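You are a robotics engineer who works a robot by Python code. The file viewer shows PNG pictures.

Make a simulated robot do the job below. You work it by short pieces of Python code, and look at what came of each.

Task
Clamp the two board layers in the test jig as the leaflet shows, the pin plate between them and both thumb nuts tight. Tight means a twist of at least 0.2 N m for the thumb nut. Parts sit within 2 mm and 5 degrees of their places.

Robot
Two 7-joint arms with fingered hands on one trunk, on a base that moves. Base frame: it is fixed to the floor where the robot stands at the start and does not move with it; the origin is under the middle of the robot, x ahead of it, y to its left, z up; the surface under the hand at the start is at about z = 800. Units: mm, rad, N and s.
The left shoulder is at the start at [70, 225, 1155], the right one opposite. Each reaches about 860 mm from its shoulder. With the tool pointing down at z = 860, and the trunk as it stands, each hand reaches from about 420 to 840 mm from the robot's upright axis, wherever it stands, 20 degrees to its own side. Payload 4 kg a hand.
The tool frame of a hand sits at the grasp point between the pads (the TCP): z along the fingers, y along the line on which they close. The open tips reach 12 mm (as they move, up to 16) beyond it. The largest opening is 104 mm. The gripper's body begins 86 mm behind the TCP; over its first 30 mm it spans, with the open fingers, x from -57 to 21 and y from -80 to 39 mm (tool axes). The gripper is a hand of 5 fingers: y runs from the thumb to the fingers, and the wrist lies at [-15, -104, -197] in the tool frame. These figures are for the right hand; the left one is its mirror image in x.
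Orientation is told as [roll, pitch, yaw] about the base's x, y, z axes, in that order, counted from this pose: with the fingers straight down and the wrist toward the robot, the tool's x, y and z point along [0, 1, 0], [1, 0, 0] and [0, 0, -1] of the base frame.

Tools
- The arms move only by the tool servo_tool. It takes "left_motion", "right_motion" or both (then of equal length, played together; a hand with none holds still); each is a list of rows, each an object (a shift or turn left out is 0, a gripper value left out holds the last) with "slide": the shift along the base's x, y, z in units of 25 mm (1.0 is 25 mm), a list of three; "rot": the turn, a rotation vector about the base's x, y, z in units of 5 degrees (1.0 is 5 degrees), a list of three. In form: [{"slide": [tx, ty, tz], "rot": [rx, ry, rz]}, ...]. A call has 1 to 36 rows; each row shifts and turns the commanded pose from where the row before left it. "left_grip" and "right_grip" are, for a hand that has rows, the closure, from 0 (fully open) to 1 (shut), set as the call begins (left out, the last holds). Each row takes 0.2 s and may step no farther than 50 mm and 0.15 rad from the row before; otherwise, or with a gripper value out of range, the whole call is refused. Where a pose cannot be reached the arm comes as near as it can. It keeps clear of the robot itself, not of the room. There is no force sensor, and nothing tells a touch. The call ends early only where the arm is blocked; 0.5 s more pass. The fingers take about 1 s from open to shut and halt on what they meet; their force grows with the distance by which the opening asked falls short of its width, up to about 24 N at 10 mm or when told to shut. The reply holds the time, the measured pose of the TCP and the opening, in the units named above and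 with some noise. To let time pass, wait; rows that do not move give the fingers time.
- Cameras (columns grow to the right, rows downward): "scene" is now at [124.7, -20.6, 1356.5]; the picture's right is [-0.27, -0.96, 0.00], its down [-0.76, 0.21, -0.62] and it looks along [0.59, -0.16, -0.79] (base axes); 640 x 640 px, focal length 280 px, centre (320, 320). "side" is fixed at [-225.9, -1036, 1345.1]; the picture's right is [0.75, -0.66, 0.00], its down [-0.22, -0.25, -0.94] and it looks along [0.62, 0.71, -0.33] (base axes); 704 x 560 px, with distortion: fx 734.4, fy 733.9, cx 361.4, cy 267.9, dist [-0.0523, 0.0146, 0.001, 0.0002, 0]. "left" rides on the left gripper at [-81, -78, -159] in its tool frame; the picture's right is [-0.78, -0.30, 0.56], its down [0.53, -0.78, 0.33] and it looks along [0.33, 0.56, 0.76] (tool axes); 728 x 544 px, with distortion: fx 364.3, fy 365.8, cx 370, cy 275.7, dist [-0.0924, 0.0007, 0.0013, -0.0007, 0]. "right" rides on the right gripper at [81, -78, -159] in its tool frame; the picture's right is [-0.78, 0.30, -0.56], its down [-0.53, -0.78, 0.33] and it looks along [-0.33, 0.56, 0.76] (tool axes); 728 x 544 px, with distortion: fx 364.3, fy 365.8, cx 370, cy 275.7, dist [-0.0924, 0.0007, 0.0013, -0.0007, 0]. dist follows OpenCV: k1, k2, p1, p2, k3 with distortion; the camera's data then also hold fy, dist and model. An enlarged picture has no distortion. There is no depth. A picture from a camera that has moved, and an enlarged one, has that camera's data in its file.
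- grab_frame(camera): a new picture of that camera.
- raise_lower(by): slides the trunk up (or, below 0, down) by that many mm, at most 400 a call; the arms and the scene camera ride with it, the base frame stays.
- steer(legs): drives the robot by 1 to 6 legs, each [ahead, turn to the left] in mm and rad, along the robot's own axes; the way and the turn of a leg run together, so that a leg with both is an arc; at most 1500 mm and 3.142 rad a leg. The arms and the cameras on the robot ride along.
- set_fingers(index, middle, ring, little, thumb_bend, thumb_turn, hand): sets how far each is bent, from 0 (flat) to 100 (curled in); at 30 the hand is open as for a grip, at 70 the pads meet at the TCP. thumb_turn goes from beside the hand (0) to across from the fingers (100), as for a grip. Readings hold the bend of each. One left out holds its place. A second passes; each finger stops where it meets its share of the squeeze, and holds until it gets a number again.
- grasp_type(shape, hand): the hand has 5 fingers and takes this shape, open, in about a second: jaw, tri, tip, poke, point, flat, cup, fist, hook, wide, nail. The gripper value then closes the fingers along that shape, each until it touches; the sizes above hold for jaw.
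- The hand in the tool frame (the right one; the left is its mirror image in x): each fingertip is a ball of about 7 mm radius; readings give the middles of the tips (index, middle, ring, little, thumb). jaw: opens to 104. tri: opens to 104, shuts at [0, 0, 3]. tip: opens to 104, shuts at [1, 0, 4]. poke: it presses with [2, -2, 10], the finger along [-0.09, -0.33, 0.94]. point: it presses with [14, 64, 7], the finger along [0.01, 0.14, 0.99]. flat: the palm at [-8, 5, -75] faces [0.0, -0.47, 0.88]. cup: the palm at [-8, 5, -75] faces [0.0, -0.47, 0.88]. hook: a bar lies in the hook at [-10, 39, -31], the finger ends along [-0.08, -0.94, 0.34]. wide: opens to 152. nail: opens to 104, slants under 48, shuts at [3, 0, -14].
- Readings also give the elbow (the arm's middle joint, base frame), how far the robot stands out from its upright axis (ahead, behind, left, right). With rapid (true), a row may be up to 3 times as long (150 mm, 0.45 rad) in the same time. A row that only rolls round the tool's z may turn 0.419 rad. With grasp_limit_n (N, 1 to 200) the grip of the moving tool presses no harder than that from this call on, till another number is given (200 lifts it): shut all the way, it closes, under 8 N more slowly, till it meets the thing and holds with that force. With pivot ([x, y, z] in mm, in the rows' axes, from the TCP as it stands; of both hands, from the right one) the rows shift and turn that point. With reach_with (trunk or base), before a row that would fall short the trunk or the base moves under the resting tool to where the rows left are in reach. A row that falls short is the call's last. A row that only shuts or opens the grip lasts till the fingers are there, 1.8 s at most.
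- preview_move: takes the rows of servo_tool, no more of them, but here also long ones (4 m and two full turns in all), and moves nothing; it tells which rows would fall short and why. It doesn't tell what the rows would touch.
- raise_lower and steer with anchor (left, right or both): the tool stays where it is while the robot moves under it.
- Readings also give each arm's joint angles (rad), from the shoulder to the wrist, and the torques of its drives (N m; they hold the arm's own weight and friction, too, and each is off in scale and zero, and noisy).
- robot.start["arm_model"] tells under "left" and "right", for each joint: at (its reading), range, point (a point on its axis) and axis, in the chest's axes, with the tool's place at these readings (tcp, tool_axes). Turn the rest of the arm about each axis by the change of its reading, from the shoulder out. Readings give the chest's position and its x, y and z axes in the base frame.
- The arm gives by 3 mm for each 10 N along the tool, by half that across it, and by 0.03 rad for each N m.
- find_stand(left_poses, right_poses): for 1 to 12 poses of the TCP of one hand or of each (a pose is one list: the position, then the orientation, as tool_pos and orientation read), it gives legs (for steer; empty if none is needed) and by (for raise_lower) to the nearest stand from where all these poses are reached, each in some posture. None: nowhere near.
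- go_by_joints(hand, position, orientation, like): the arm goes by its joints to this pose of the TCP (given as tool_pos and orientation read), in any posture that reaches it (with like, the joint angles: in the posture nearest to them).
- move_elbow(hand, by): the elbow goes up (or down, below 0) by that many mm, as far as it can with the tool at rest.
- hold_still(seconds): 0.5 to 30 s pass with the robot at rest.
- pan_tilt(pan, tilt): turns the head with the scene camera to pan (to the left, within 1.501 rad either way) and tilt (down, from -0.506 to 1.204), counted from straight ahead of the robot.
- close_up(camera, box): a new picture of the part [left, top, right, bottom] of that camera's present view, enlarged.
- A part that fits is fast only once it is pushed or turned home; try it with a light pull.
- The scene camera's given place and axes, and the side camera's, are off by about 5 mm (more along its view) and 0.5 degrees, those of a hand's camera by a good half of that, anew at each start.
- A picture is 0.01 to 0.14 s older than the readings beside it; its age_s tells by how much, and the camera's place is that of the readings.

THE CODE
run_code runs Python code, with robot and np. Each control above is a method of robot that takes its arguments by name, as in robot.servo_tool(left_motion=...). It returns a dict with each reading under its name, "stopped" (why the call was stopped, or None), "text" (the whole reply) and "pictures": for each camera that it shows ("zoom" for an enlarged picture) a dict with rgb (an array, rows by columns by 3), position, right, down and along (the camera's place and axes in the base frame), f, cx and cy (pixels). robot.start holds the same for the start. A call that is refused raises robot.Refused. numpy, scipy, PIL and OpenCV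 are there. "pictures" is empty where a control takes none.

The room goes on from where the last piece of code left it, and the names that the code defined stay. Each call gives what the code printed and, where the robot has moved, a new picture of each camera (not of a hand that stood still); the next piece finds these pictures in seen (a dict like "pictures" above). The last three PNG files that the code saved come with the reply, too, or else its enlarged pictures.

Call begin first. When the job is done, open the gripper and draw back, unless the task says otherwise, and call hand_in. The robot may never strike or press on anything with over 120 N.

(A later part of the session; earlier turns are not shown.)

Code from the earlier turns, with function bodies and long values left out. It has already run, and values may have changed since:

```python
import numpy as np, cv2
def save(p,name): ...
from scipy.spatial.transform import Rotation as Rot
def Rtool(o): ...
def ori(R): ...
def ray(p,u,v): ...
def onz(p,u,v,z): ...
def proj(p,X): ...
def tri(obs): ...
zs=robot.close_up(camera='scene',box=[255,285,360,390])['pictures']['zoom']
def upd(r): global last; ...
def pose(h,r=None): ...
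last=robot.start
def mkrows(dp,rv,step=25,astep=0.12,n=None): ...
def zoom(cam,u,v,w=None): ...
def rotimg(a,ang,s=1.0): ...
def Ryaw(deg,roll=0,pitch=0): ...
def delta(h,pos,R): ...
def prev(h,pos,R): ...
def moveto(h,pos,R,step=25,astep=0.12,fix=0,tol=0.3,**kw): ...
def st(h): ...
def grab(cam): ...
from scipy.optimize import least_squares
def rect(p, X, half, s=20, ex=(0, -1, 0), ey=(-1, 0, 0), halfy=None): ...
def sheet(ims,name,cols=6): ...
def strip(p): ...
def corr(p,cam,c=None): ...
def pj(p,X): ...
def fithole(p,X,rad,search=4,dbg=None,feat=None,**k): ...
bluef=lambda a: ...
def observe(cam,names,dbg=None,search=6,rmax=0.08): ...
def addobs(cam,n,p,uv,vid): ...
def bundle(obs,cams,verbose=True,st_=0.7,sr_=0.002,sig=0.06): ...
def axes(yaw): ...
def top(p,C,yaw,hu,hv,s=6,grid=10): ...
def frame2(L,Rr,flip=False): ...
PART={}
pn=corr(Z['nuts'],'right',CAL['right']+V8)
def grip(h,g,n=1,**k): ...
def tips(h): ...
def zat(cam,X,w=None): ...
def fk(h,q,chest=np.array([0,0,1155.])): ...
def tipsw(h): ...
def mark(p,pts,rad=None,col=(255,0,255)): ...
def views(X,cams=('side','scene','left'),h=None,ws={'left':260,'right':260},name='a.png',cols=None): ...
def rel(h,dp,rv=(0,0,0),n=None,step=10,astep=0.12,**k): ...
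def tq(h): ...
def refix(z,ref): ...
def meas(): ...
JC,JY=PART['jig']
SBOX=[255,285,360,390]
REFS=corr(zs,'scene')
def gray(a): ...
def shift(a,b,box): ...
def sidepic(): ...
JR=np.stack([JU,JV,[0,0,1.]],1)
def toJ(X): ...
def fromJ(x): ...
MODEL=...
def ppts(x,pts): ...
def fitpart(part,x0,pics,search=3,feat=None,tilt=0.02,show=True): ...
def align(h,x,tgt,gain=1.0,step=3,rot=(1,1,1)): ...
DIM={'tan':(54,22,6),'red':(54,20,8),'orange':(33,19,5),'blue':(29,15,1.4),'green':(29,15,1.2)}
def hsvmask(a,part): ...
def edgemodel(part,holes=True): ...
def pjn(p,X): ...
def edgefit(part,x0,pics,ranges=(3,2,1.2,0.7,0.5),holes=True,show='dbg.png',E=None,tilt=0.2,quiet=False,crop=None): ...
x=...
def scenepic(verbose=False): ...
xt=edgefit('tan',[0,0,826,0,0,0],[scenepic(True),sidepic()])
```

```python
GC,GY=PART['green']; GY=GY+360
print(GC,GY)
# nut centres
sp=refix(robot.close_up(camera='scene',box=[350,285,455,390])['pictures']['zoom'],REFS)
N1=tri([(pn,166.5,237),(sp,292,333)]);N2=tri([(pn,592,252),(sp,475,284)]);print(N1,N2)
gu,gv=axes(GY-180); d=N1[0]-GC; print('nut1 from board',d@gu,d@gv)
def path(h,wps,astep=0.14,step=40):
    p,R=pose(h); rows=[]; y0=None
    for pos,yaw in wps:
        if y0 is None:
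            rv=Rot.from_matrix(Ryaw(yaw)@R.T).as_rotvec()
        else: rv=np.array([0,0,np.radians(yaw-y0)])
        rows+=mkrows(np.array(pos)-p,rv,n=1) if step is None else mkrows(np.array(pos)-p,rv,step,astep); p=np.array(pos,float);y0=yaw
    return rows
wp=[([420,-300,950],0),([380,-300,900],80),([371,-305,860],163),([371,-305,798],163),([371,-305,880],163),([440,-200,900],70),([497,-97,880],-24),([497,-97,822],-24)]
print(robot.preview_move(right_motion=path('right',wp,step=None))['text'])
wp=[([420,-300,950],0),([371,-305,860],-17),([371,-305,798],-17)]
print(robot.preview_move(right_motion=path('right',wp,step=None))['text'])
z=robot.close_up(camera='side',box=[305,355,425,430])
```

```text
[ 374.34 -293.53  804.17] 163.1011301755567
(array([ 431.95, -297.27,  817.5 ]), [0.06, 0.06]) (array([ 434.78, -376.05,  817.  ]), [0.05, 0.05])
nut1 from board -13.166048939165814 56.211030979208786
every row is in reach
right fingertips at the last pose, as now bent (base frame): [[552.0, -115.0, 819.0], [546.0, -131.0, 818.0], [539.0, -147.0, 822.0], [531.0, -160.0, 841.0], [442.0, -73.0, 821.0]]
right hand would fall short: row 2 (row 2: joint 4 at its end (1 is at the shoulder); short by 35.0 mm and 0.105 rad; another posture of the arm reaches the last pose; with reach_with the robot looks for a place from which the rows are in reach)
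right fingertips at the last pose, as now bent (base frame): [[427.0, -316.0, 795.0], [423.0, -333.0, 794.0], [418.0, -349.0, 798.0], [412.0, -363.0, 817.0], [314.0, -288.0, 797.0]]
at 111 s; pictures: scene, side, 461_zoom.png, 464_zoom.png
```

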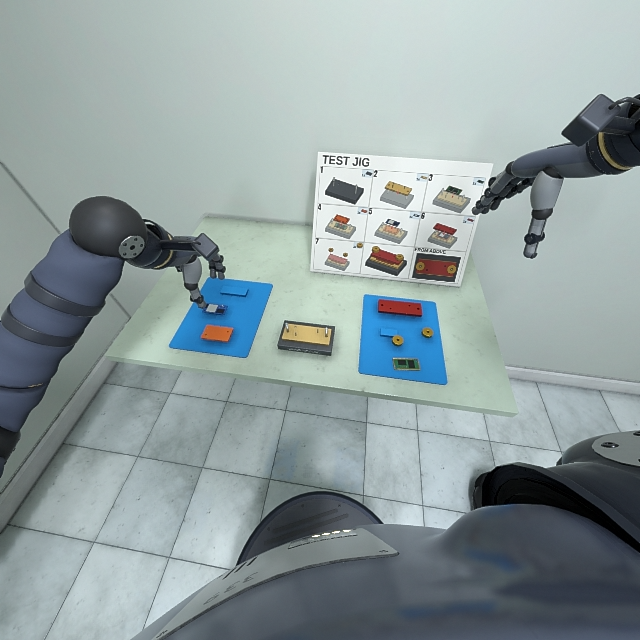

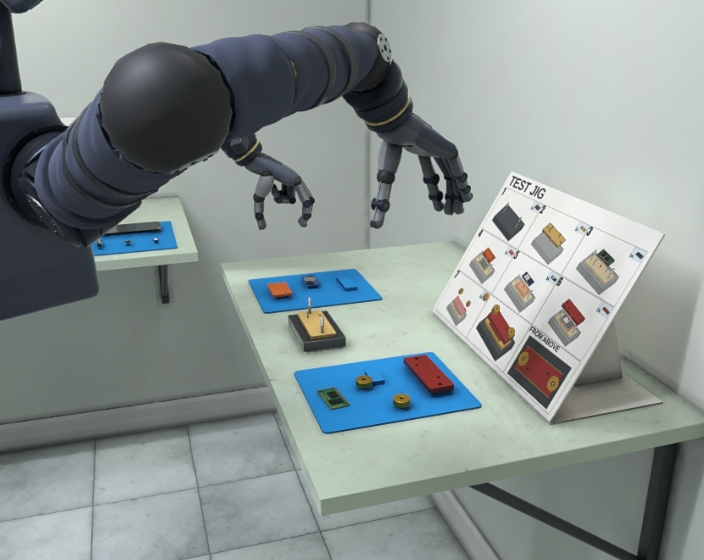

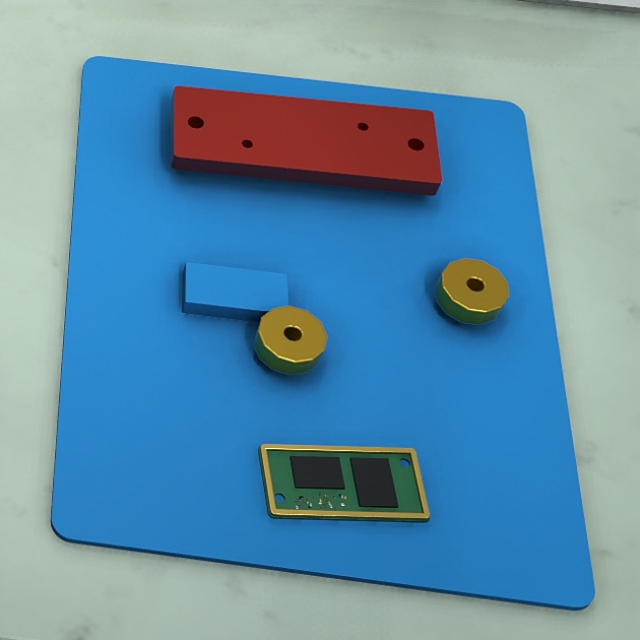

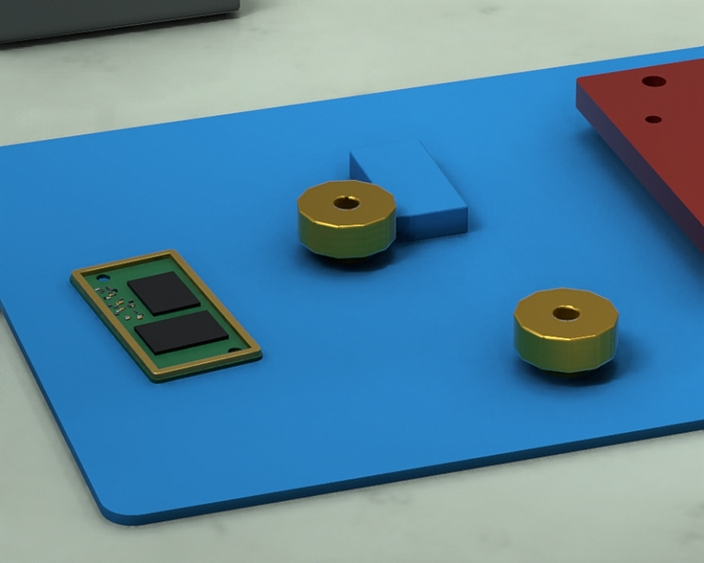

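```python
def run(h,rows,**k):
    for i in range(0,len(rows),36):
        r=upd(robot.servo_tool(**{h+'_motion':rows[i:i+36]},**k))
        if r['stopped']: break
    return r
upd(robot.grasp_type(shape='nail',hand='right')); grip('right',0.6); tips('right')
GP=GC+12*gu
run('right',path('right',[([420,-300,950],0),([380,-300,900],80),([GP[0],GP[1],860],GY)],astep=0.12,step=25)); st('right'); print(last['right_elbow'])
rel('right',(0,0,-30),step=8); st('right'); tips('right')
ps=views(GC+[0,0,10],cams=('side','scene','right'),h='right')
```

```text
w 41.8 tips [[0.7, 26.8, -13.7], [-9.3, -4.4, -46.8], [-24.8, -6.6, -55.1], [-36.3, -8.4, -61.9], [2.7, -29.6, -14.8]] bend [64.0, 93.0, 95.0, 96.0, 42.0, 100.0]
right [ 370.6 -305.4  860.3] [ -0.17   0.06 163.29] w 42.1 q [ 0.93  1.04 -1.04  1.81  1.82 -1.94 -2.06] t 120.3
[221.2, -501.1, 1054.9]
right [ 369.3 -305.4  830. ] [ -0.17   0.   163.18] w 42.1 q [ 0.94  1.04 -1.15  1.78  1.79 -1.85 -2.11] t 121.5
   w 42.1 tips [[0.8, 27.7, -14.5], [-9.3, -4.4, -46.8], [-24.8, -6.6, -55.1], [-36.3, -8.4, -61.9], [2.7, -29.6, -14.8]] bend [64.0, 93.0, 95.0, 96.0, 42.0, 100.0]
at 121 s; pictures: scene, right, side, a.png
```

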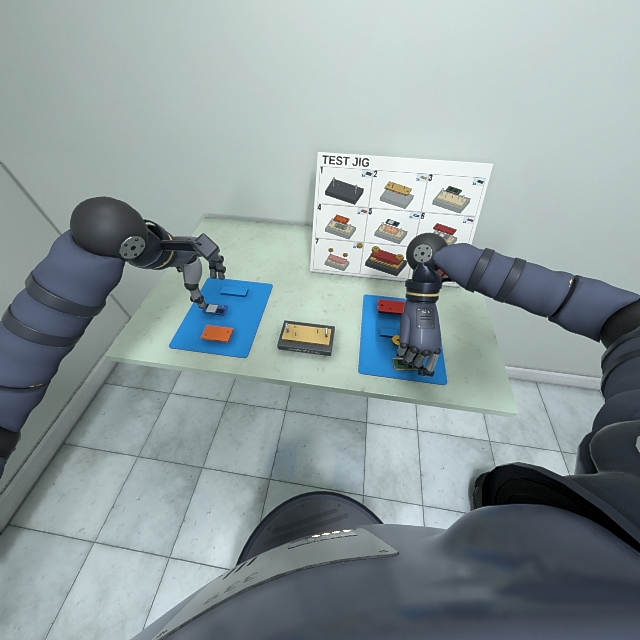

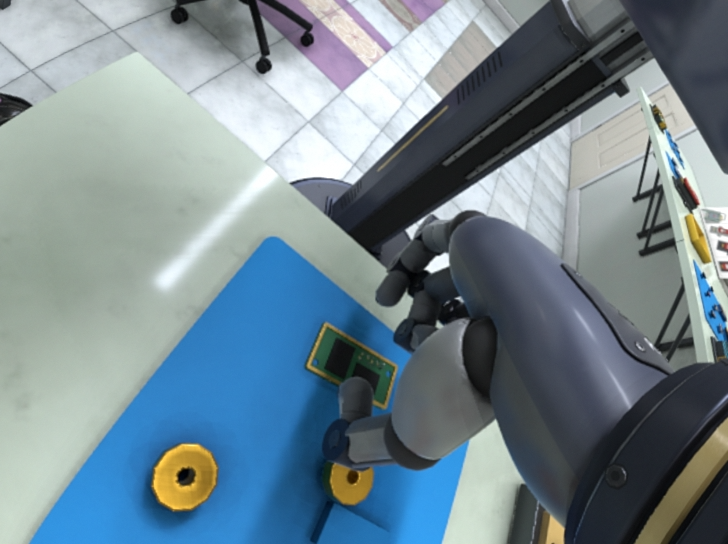

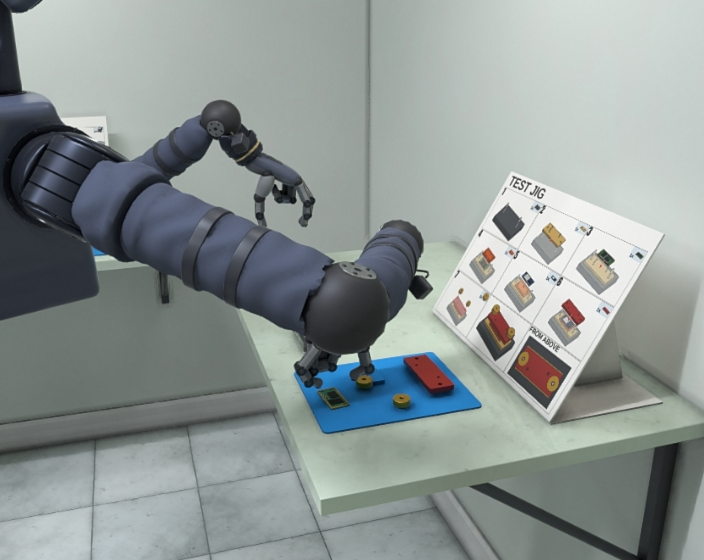

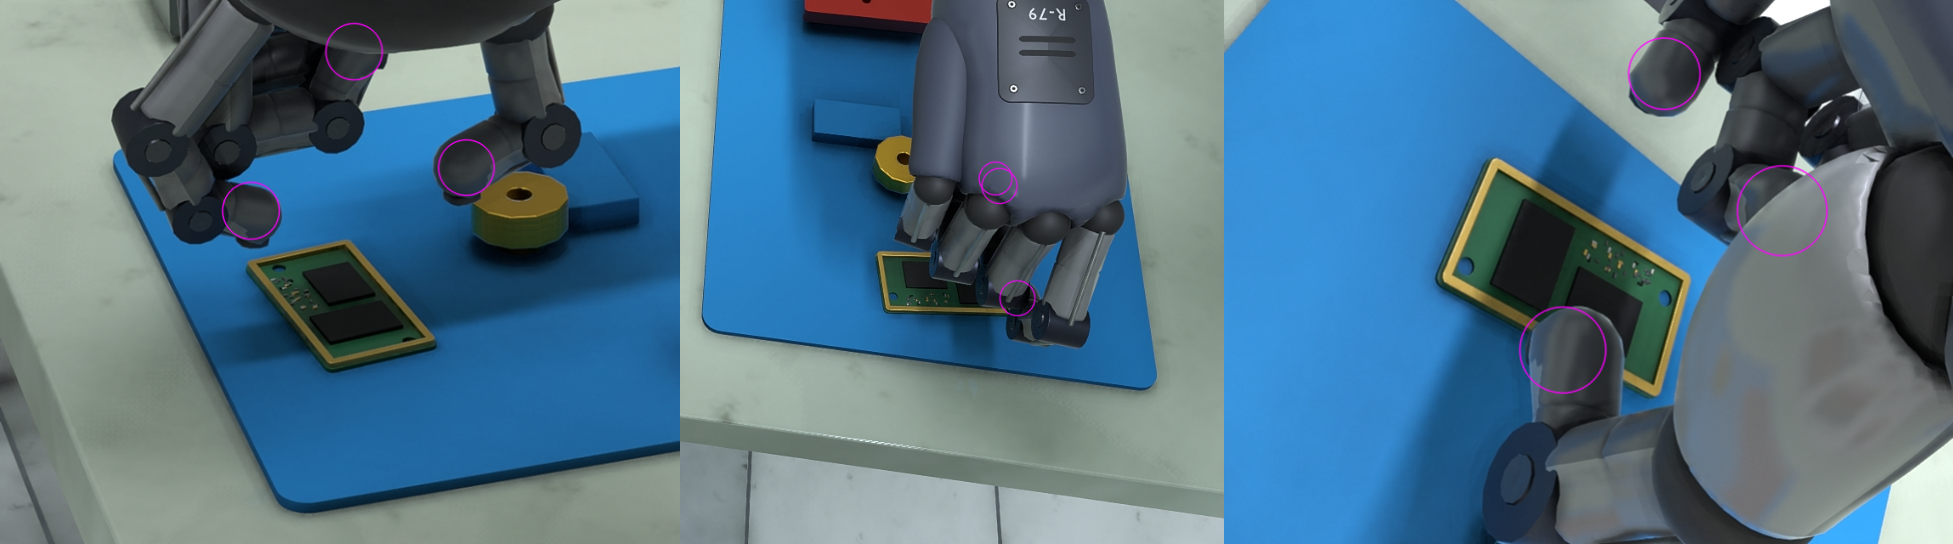

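```python
k=563/544
X,e=tri([(ps['side'],552*k,135*k),(ps['right'],296,470)]); p,R=pose('right'); print(X,e,'tool',(X-p)@R)
X,e=tri([(ps['side'],466*k,168*k),(ps['right'],350,352)]); print(X,e,'tool',(X-p)@R)
X,e=tri([(ps['side'],252*k,211*k),(ps['right'],441,78)]); print(X,e,'tool',(X-p)@R)
X,e=tri([(ps['side'],519*k,193*k),(pn,166.5,237)]); print('nut1',X,e,'tool',(X-p)@R)
print('board',(GC-p)@R)
```

```text
[ 415.66 -326.95  851.88] [0.58, 0.58] tool [  7.15 -50.61 -21.9 ]
[ 397.29 -314.91  844.39] [0.75, 0.75] tool [  0.96 -29.55 -14.4 ]
[ 343.18 -297.62  844.05] [0.06, 0.06] tool [  0.07  27.26 -14.05]
nut1 [ 431.85 -297.27  817.7 ] [0.05, 0.05] tool [-25.84 -57.52  12.37]
board [-12.75  -1.39  25.86]
at 121 s; pictures: none, as the robot has not moved
```

```python
p,R=pose('right')
rel('right',R@[-2,0,0]+[0,0,-18],step=6); st('right'); print(tq('right'))
rel('right',[0,0,-9],step=3); st('right'); tips('right'); print(tq('right'))
ps=views(GC+[0,0,10],cams=('side','right'),h='right',ws={'right':200})
```

```text
right [ 370.3 -302.5  812.8] [ -0.11   0.   163.18] w 42.1 q [ 0.91  1.02 -1.16  1.75  1.76 -1.83 -2.13] t 122.6
[11.06  6.97  8.94  2.54  0.41 -0.31  0.17]
right [ 370.6 -303.1  802.9] [ -0.17   0.   163.18] w 42.1 q [ 0.9   1.02 -1.16  1.74  1.75 -1.81 -2.14] t 123.5
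   w 42.1 tips [[0.8, 27.7, -14.5], [-9.3, -4.4, -46.8], [-24.8, -6.6, -55.1], [-36.3, -8.4, -61.9], [2.7, -29.6, -14.8]] bend [64.0, 93.0, 95.0, 96.0, 42.0, 100.0]
[11.03  6.3   8.21  2.5   0.43 -0.34  0.09]
at 124 s; pictures: scene, right, side, a.png
```

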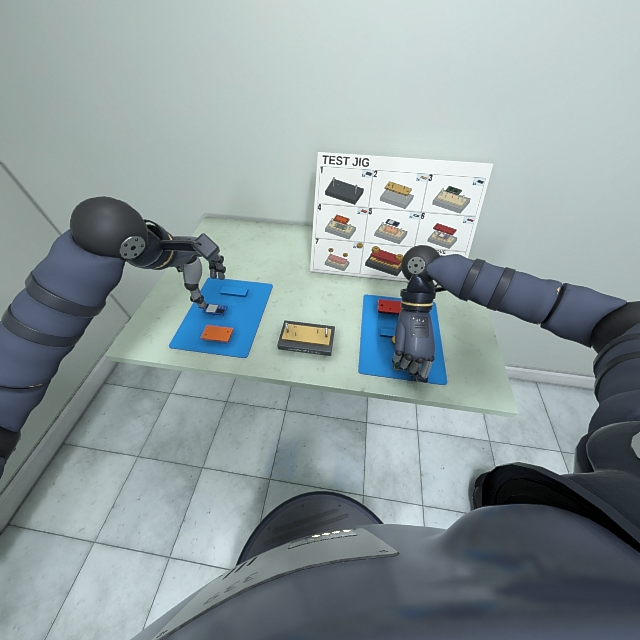

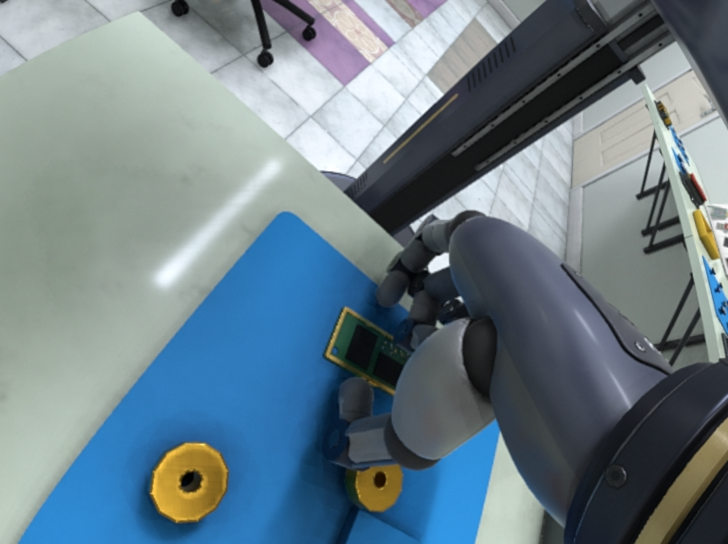

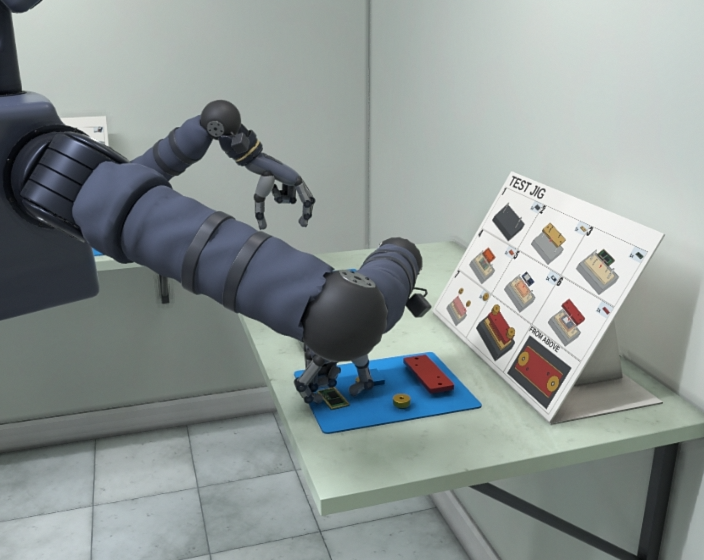

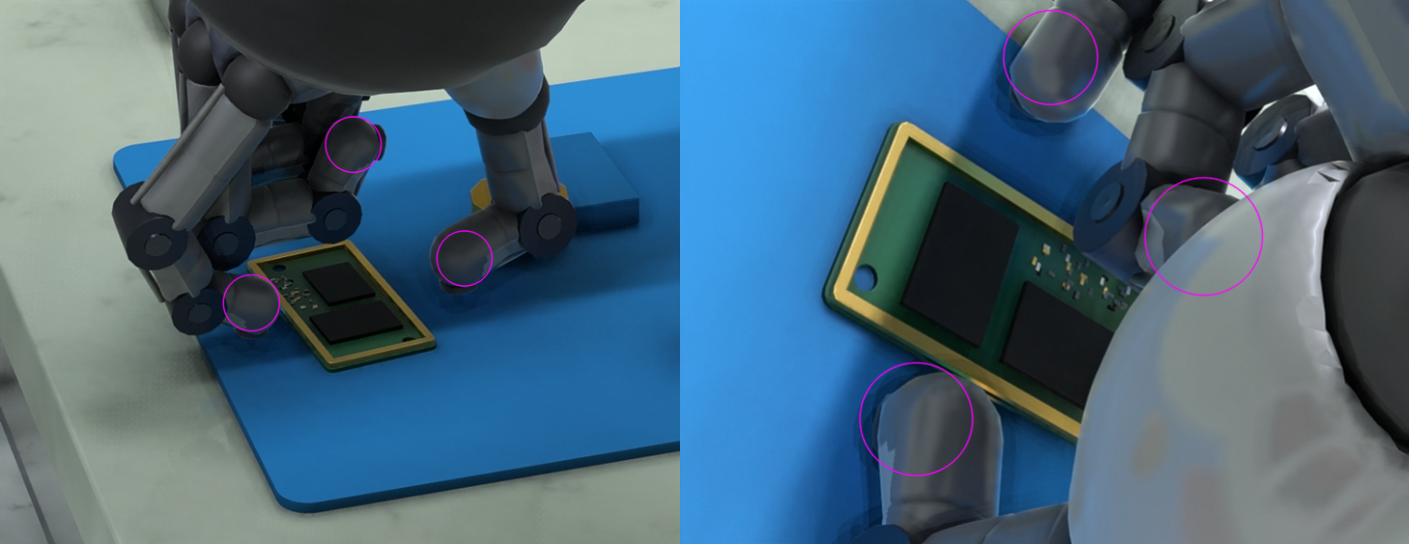

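```python
def jac(h):
    p,R,pts,axs=fk(h,last[h+'_joint angles'],np.array(last['chest position']))
    return np.vstack([np.cross(axs,p-pts).T,axs.T])*np.r_[[1e-3]*3,[1]*3][:,None]
SIG=np.array([.5,.5,.4,.25,.07,.06,.05])
def force(h,t0):
    J=jac(h); d=tq(h)-t0
    return np.linalg.lstsq(J[:3].T/SIG[:,None],-d/SIG,rcond=None)[0]
t0=tq('right')
for k in range(6):
    rel('right',[0,0,-1.5]); f=force('right',t0); print(pose('right')[0],f,tq('right')-t0,last['right_fingertips'][0],last['right_fingertips'][4])
    if f[2]>2.5: break
ps=views(GC+[0,0,10],cams=('side','right'),ws={'right':200})
```

```text
[ 371.4 -303.1  801.3] [0.26 0.04 0.24] [-0.3   0.23 -0.02 -0.2   0.03 -0.02  0.02] [0.8, 27.7, -14.5] [2.7, -29.6, -14.8]
[ 370.7 -303.1  800.2] [ 0.29 -0.15  0.33] [-0.28 -0.01 -0.1   0.31  0.01  0.    0.  ] [0.8, 27.7, -14.5] [2.7, -29.6, -14.8]
[ 371.7 -303.   797.9] [-0.03 -0.16  0.02] [ 0.01  0.27 -0.02 -0.04  0.04  0.05  0.04] [0.8, 27.7, -14.5] [2.7, -29.6, -14.8]
[ 370.3 -303.3  797.5] [ 0.88 -0.27  0.51] [-0.61  1.36 -0.4   0.73  0.09 -0.02  0.03] [0.8, 26.7, -13.6] [2.7, -29.6, -14.8]
[ 370.5 -303.4  797. ] [0.37 0.11 2.38] [-0.79  0.14 -0.7  -0.37 -0.14  0.08 -0.06] [1.6, 28.2, -13.4] [2.7, -29.6, -14.8]
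[ 371.  -304.4  795.9] [ 0.27 -0.32  6.3 ] [-1.95 -0.35 -1.49 -0.77 -0.37  0.43 -0.07] [0.9, 28.0, -14.7] [2.7, -29.6, -14.8]
at 126 s; pictures: scene, right, side, a.png
```

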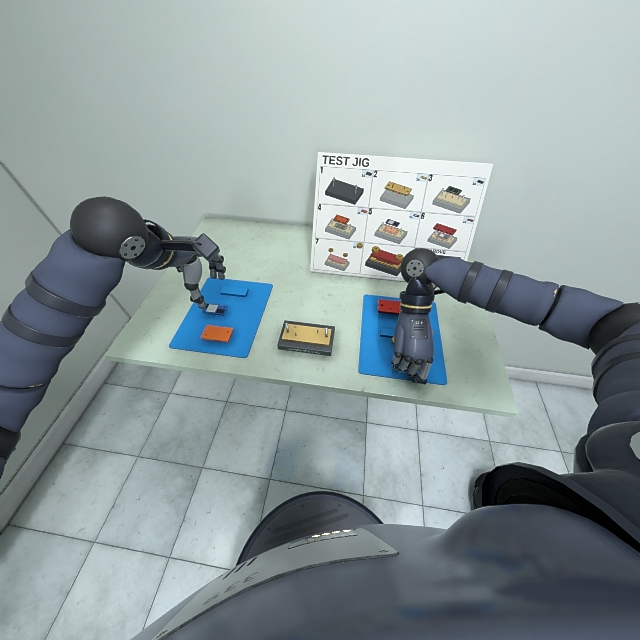

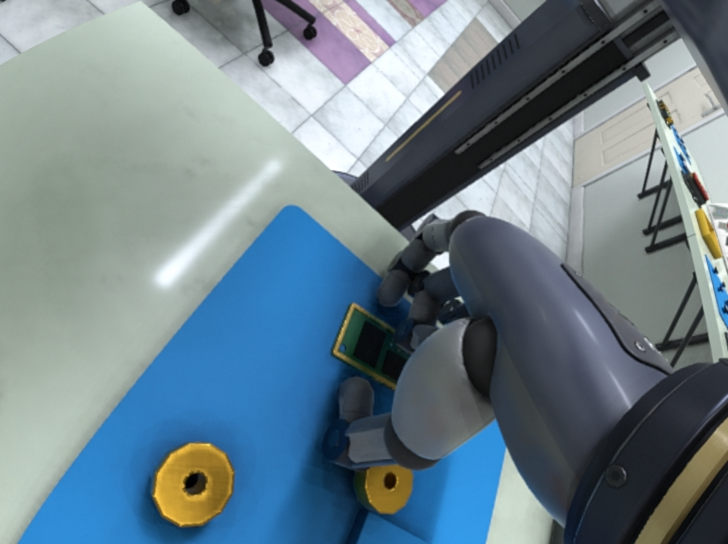

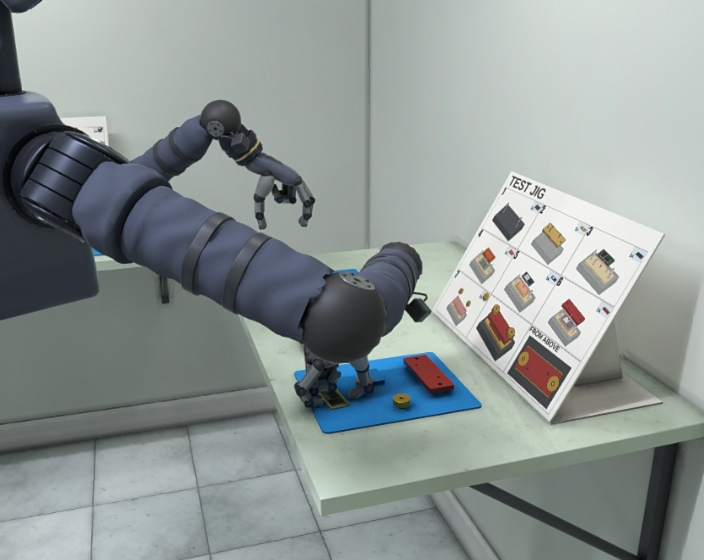

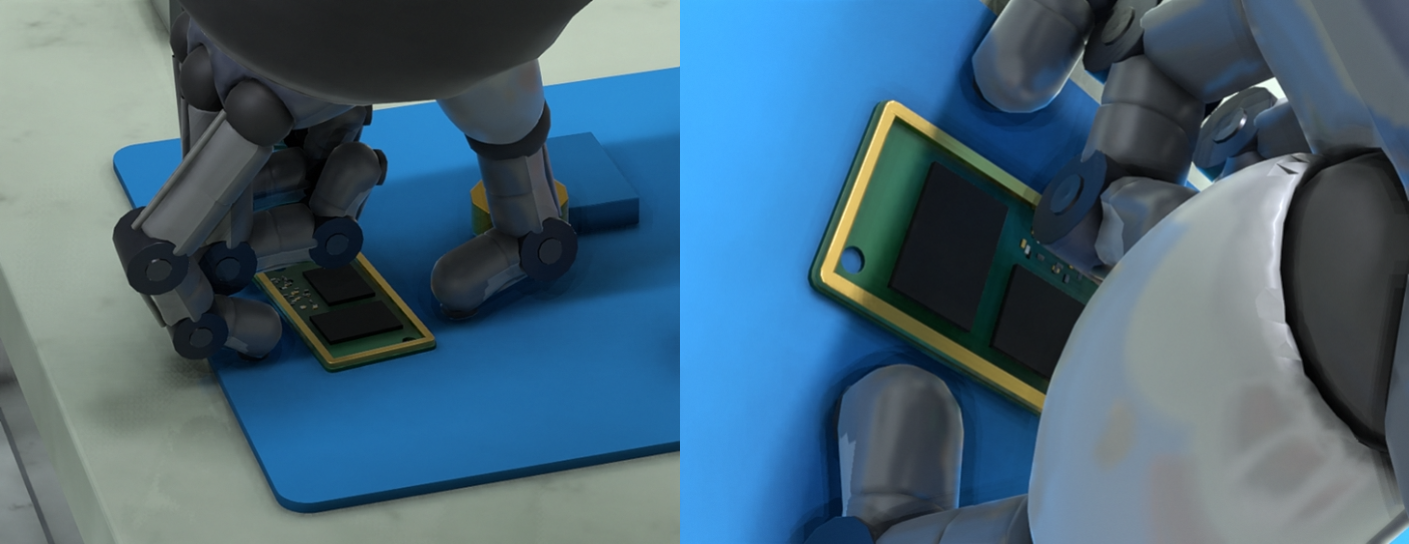

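```python
grip('right',1.0,grasp_limit_n=5); upd(robot.hold_still(seconds=0.7)); st('right'); tips('right'); print(force('right',t0))
ps=views(GC+[0,0,10],cams=('side','right'),ws={'right':200})
```

```text
right [ 370.5 -302.2  796.1] [ -0.06   0.   163.06] w 31.1 q [ 0.89  1.01 -1.17  1.73  1.73 -1.8  -2.15] t 127.6
   w 31.1 tips [[2.9, 17.0, -14.0], [-9.3, -4.4, -46.8], [-24.8, -6.6, -55.1], [-36.3, -8.4, -61.9], [2.5, -28.2, -15.1]] bend [72.0, 93.0, 95.0, 96.0, 43.0, 100.0]
[-1.5   0.68  4.28]
at 128 s; pictures: scene, right, side, a.png
```

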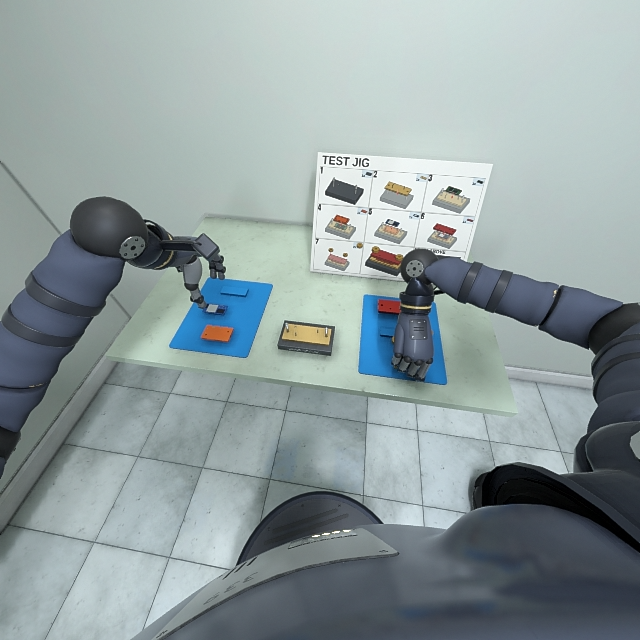

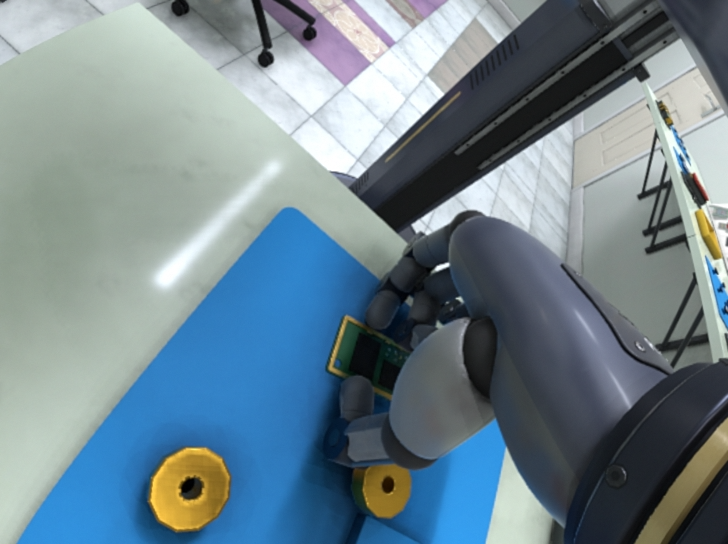

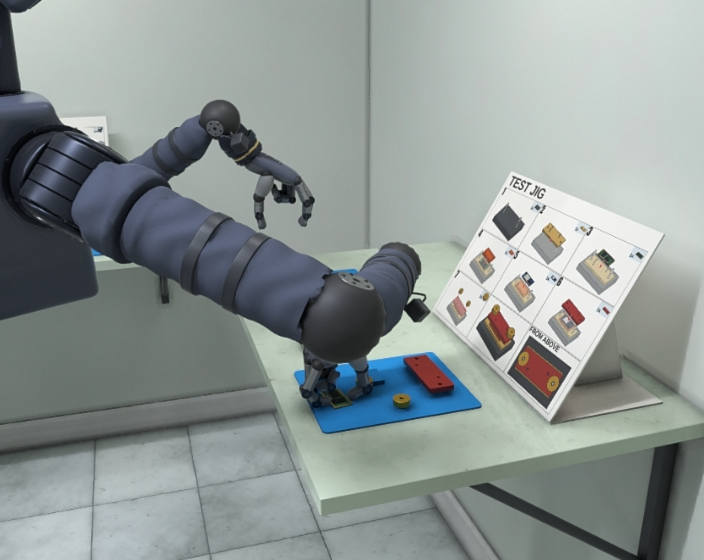

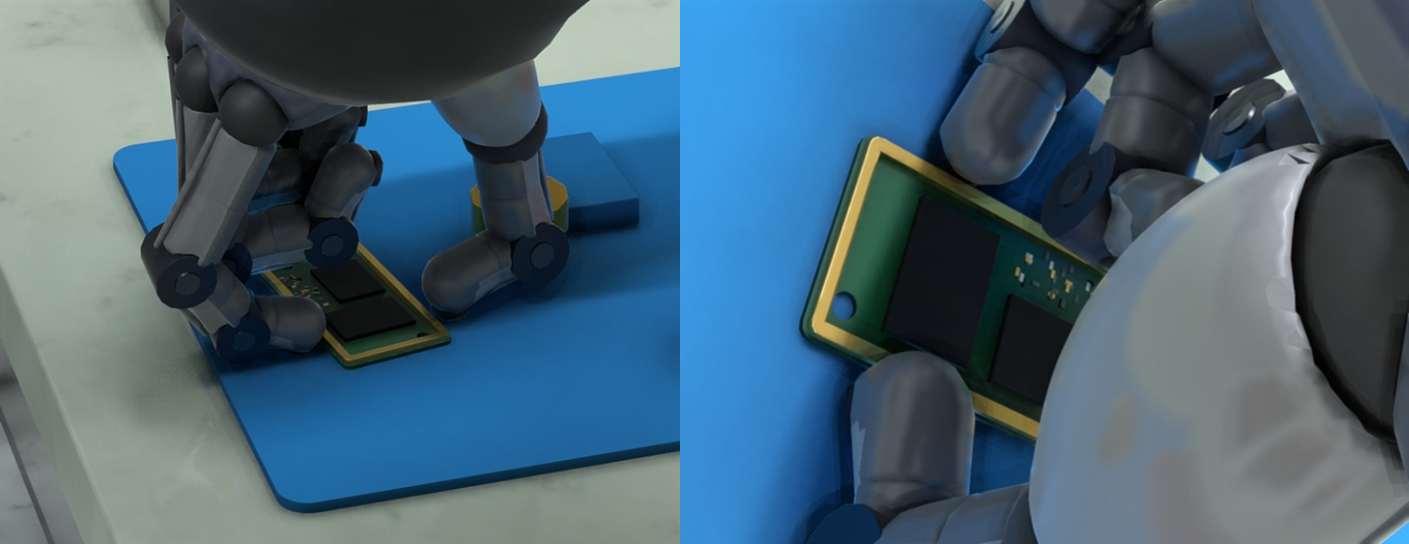

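```python
rel('right',[0,0,16],step=8); upd(robot.hold_still(seconds=0.5)); st('right'); tips('right')
ps=views(GC+[0,0,20],cams=('side','right'),ws={'right':200})
```

```text
right [ 371.  -303.7  809.8] [ -0.17   0.   163.06] w 22.8 q [ 0.9   1.02 -1.15  1.75  1.75 -1.83 -2.13] t 129.5
   w 22.8 tips [[2.5, 14.3, -12.7], [-8.8, -4.7, -56.4], [-25.8, -6.2, -65.0], [-36.9, -6.4, -69.2], [2.1, -26.0, -14.1]] bend [73.0, 100.0, 100.0, 100.0, 48.0, 100.0]
at 129 s; pictures: scene, right, side, a.png
```

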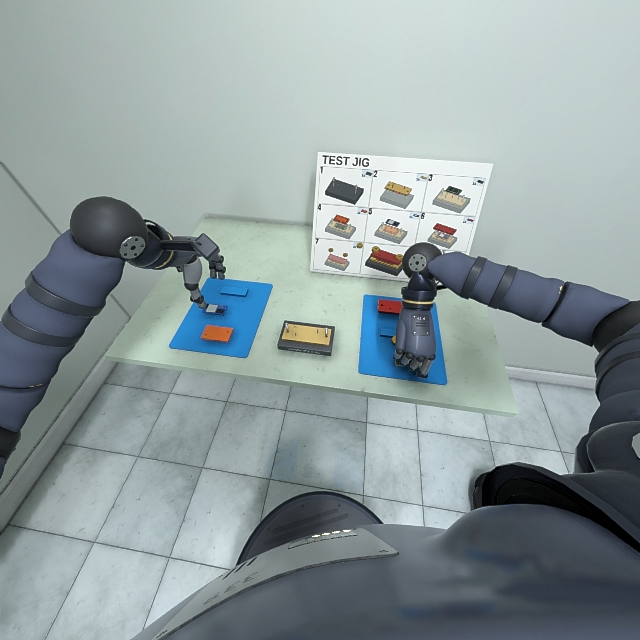

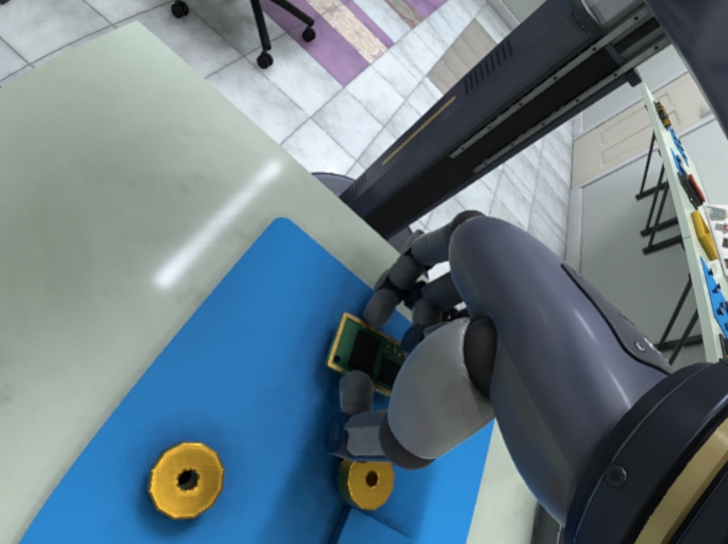

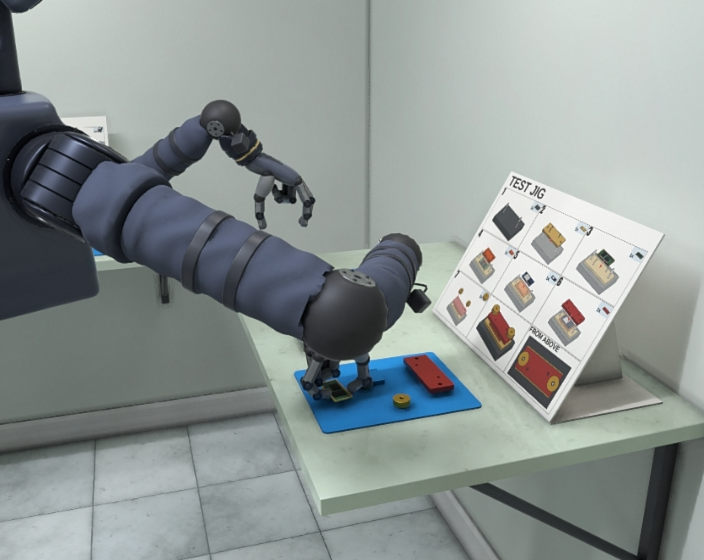

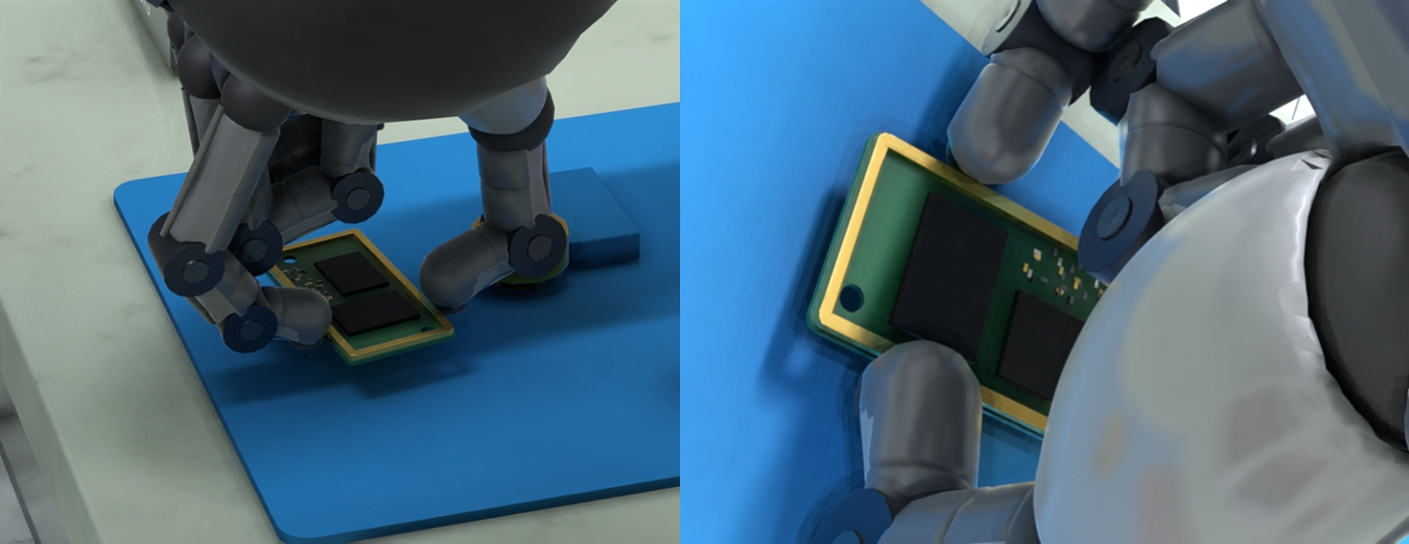

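```python
rel('right',[0,0,40],step=8); tips('right')
print(prev('left',[600,60,880],Ryaw(-65)))
moveto('left',[600,60,880],Ryaw(-65)); st('left')
def localize(p,part='tan',xref=None,**k):
    xref=xt if xref is None else xref
    xa=edgefit(part,xref,[p],**k)
    Ra=JR@Rot.from_rotvec(xa[3:]).as_matrix();Rr=JR@Rot.from_rotvec(xref[3:]).as_matrix()
    D=Rr@Ra.T; q=dict(p)
    q['position']=fromJ(xref[:3])+D@(p['position']-fromJ(xa[:3]))
    for k in('right','down','along'): q[k]=D@p[k]
    return q
upd(robot.hold_still(seconds=0.7))
g=corr(grab('left'),'left'); LUV=proj(g,fromJ([0,0,835])); print(LUV)
pl=corr(zoom('left',*LUV,200),'left')
PL=localize(pl,show='a.png',ranges=(4,3,2,1.2,0.7,0.5))
print(PL['position'],pl['position'])
```

```text
w 22.8 tips [[2.5, 14.3, -12.7], [-9.4, -3.0, -58.5], [-24.7, -5.3, -64.0], [-36.9, -6.4, -69.2], [2.1, -26.0, -14.1]] bend [73.0, 100.0, 100.0, 100.0, 48.0, 100.0]
every row is in reach
left fingertips at the last pose, as now bent (base frame): [[609.0, 22.0, 876.0], [625.0, 29.0, 876.0], [621.0, 77.0, 935.0], [630.0, 83.0, 942.0], [583.0, 96.0, 877.0]]
left [600.7  59.6 878.5] [  0.11   0.17 -65.03] w 62.8 q [ 0.96  0.4  -0.82  1.43  1.18 -1.31 -0.43] t 132.6
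[554.23 104.38]
tan n [203] inl 1.00 pos [  1.06   0.79 823.85] rot [ 0.68 -0.59 -0.21] holes [  1.06   0.97 823.39] [  1.05   0.62 824.31]
[ 492.31   92.47 1042.46] [ 491.42   94.78 1036.99]
at 133 s; pictures: scene, right, left, side, a.png
```

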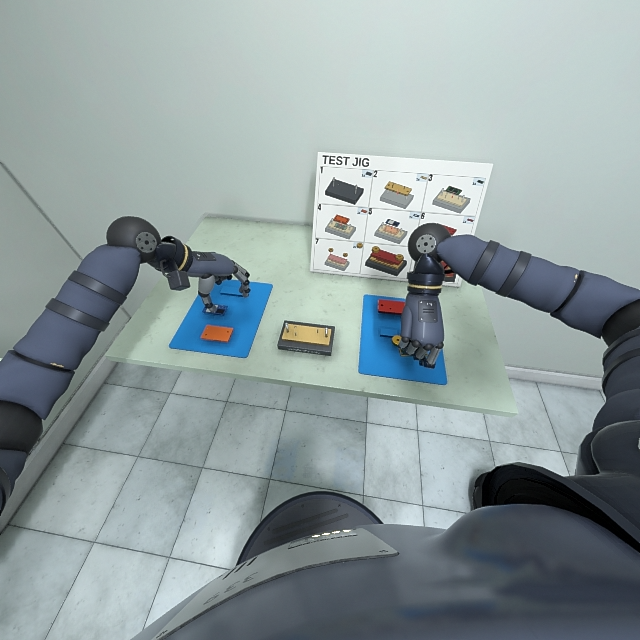

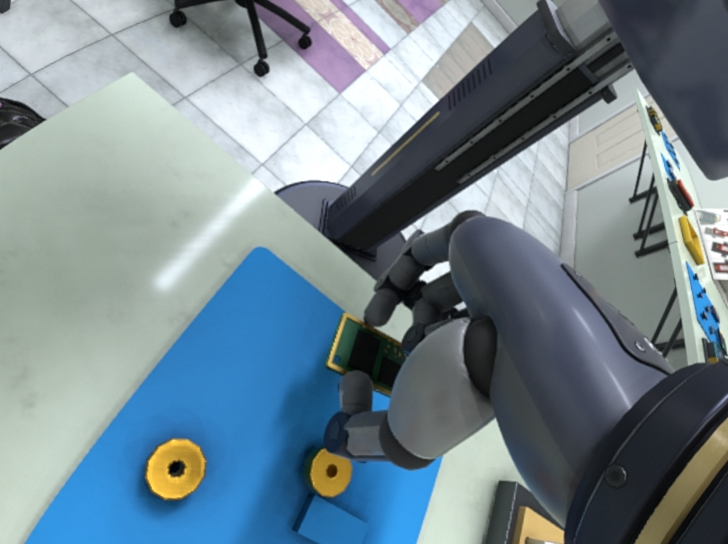

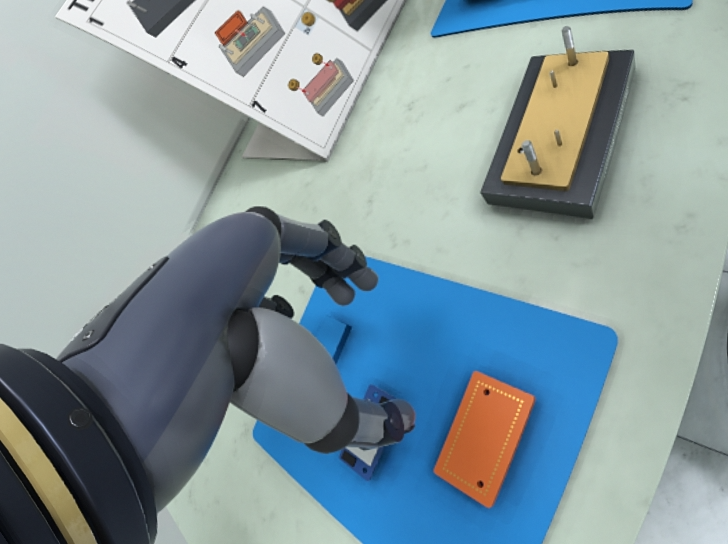

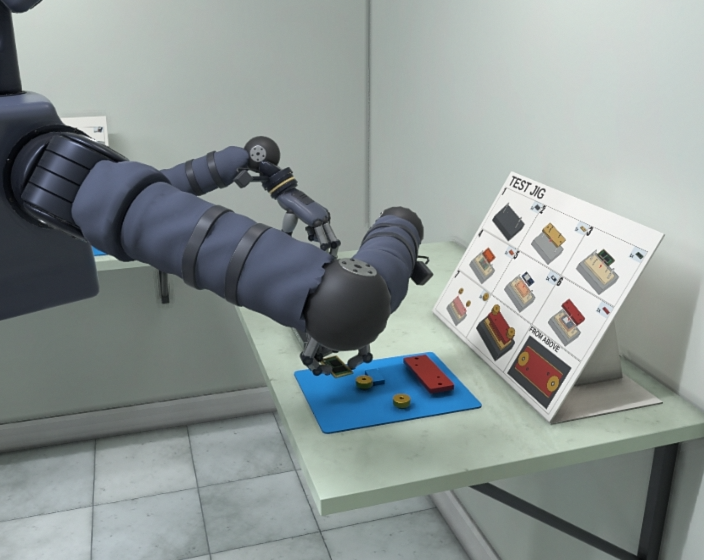

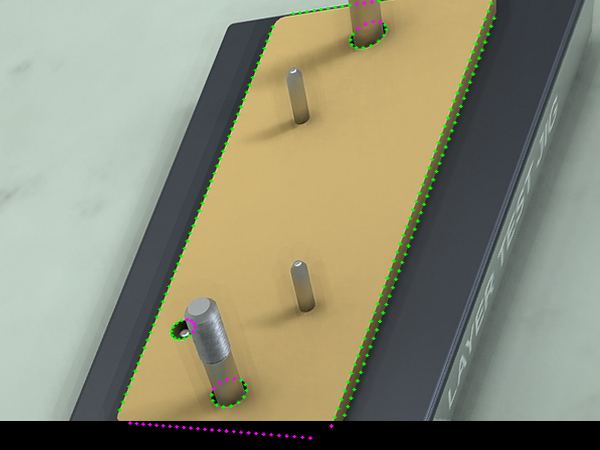

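```python
p,R=pose('right')
tp=fromJ([-11,5,875])
rows=path('right',[([380,-295,885],GY),([440,-200,885],70),(tp,JY)],astep=0.1,step=15)
print(len(rows),robot.preview_move(right_motion=rows[:36])['text'])
run('right',rows); upd(robot.hold_still(seconds=0.5)); st('right'); tips('right'); print(last['right_elbow'])
ps=views(fromJ([0,0,860]),cams=('scene','left','right'),ws={'right':260,'left':260})
```

```text
37 every row is in reach
right fingertips at the last pose, as now bent (base frame): [[517.0, -96.0, 890.0], [497.0, -102.0, 935.0], [490.0, -117.0, 941.0], [485.0, -128.0, 946.0], [478.0, -84.0, 891.0]]
right [505.  -88.5 875.6] [  0.06   0.29 -23.55] w 22.3 q [ 1.06  0.47 -1.27  2.    0.51 -1.9   1.63] t 142.0
   w 22.3 tips [[2.5, 14.3, -12.7], [-9.4, -3.0, -58.5], [-24.7, -5.3, -64.0], [-36.9, -6.4, -69.2], [3.0, -26.1, -13.9]] bend [73.0, 100.0, 100.0, 100.0, 48.0, 100.0]
[336.7, -358.5, 1008.9]
at 142 s; pictures: scene, right, side
```

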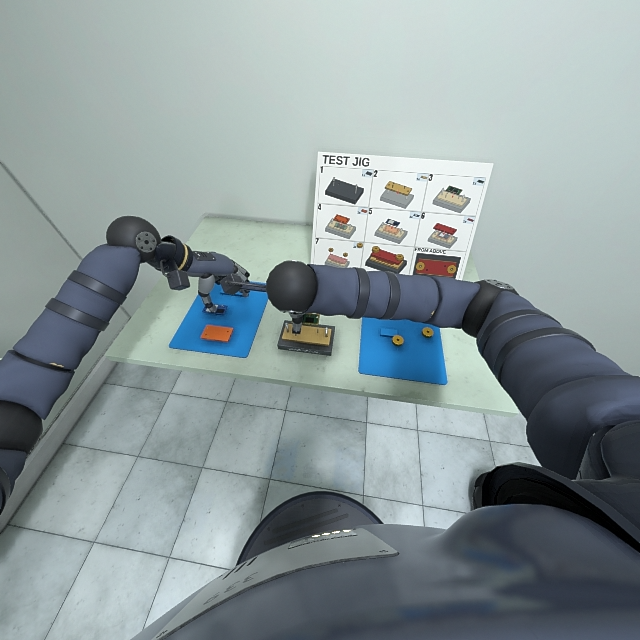

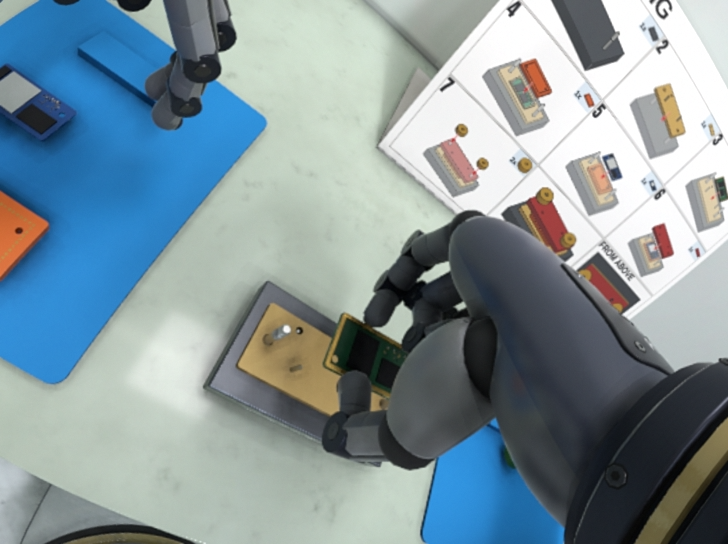

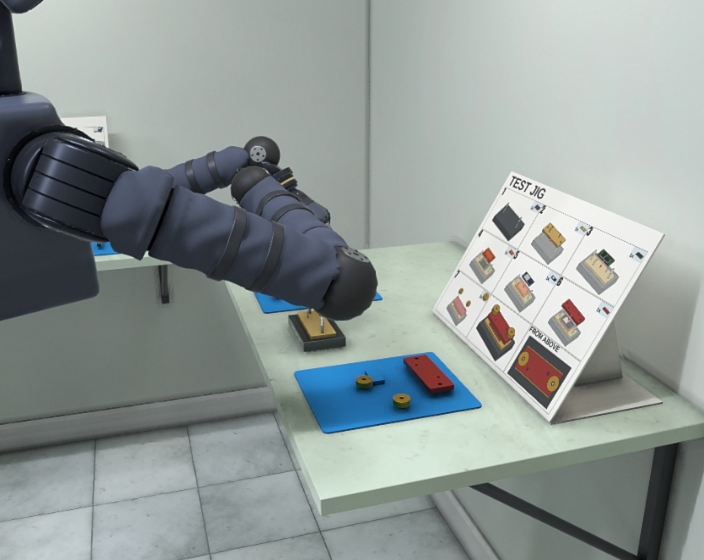

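```python
def views(X,cams=('side','scene','left'),h=None,ws={'left':260,'right':260},name='a.png',cols=None):
    ims=[];ps={}
    for cam in cams:
        p=zat(cam,X,ws.get(cam)); ps[cam]=p
        im=mark(p,tipsw(h)[[0,1,4]],7) if h else p['rgb']
        H=544 if len(cams)<3 else 480; ims.append(cv2.resize(im,(int(im.shape[1]*H/im.shape[0]),H),interpolation=cv2.INTER_AREA))
    save(np.hstack(ims),name); return ps
ps=views(fromJ([0,0,865]),cams=('scene','left','right'),ws={'right':260,'left':260})
```

```text
at 142 s; pictures: a.png
```

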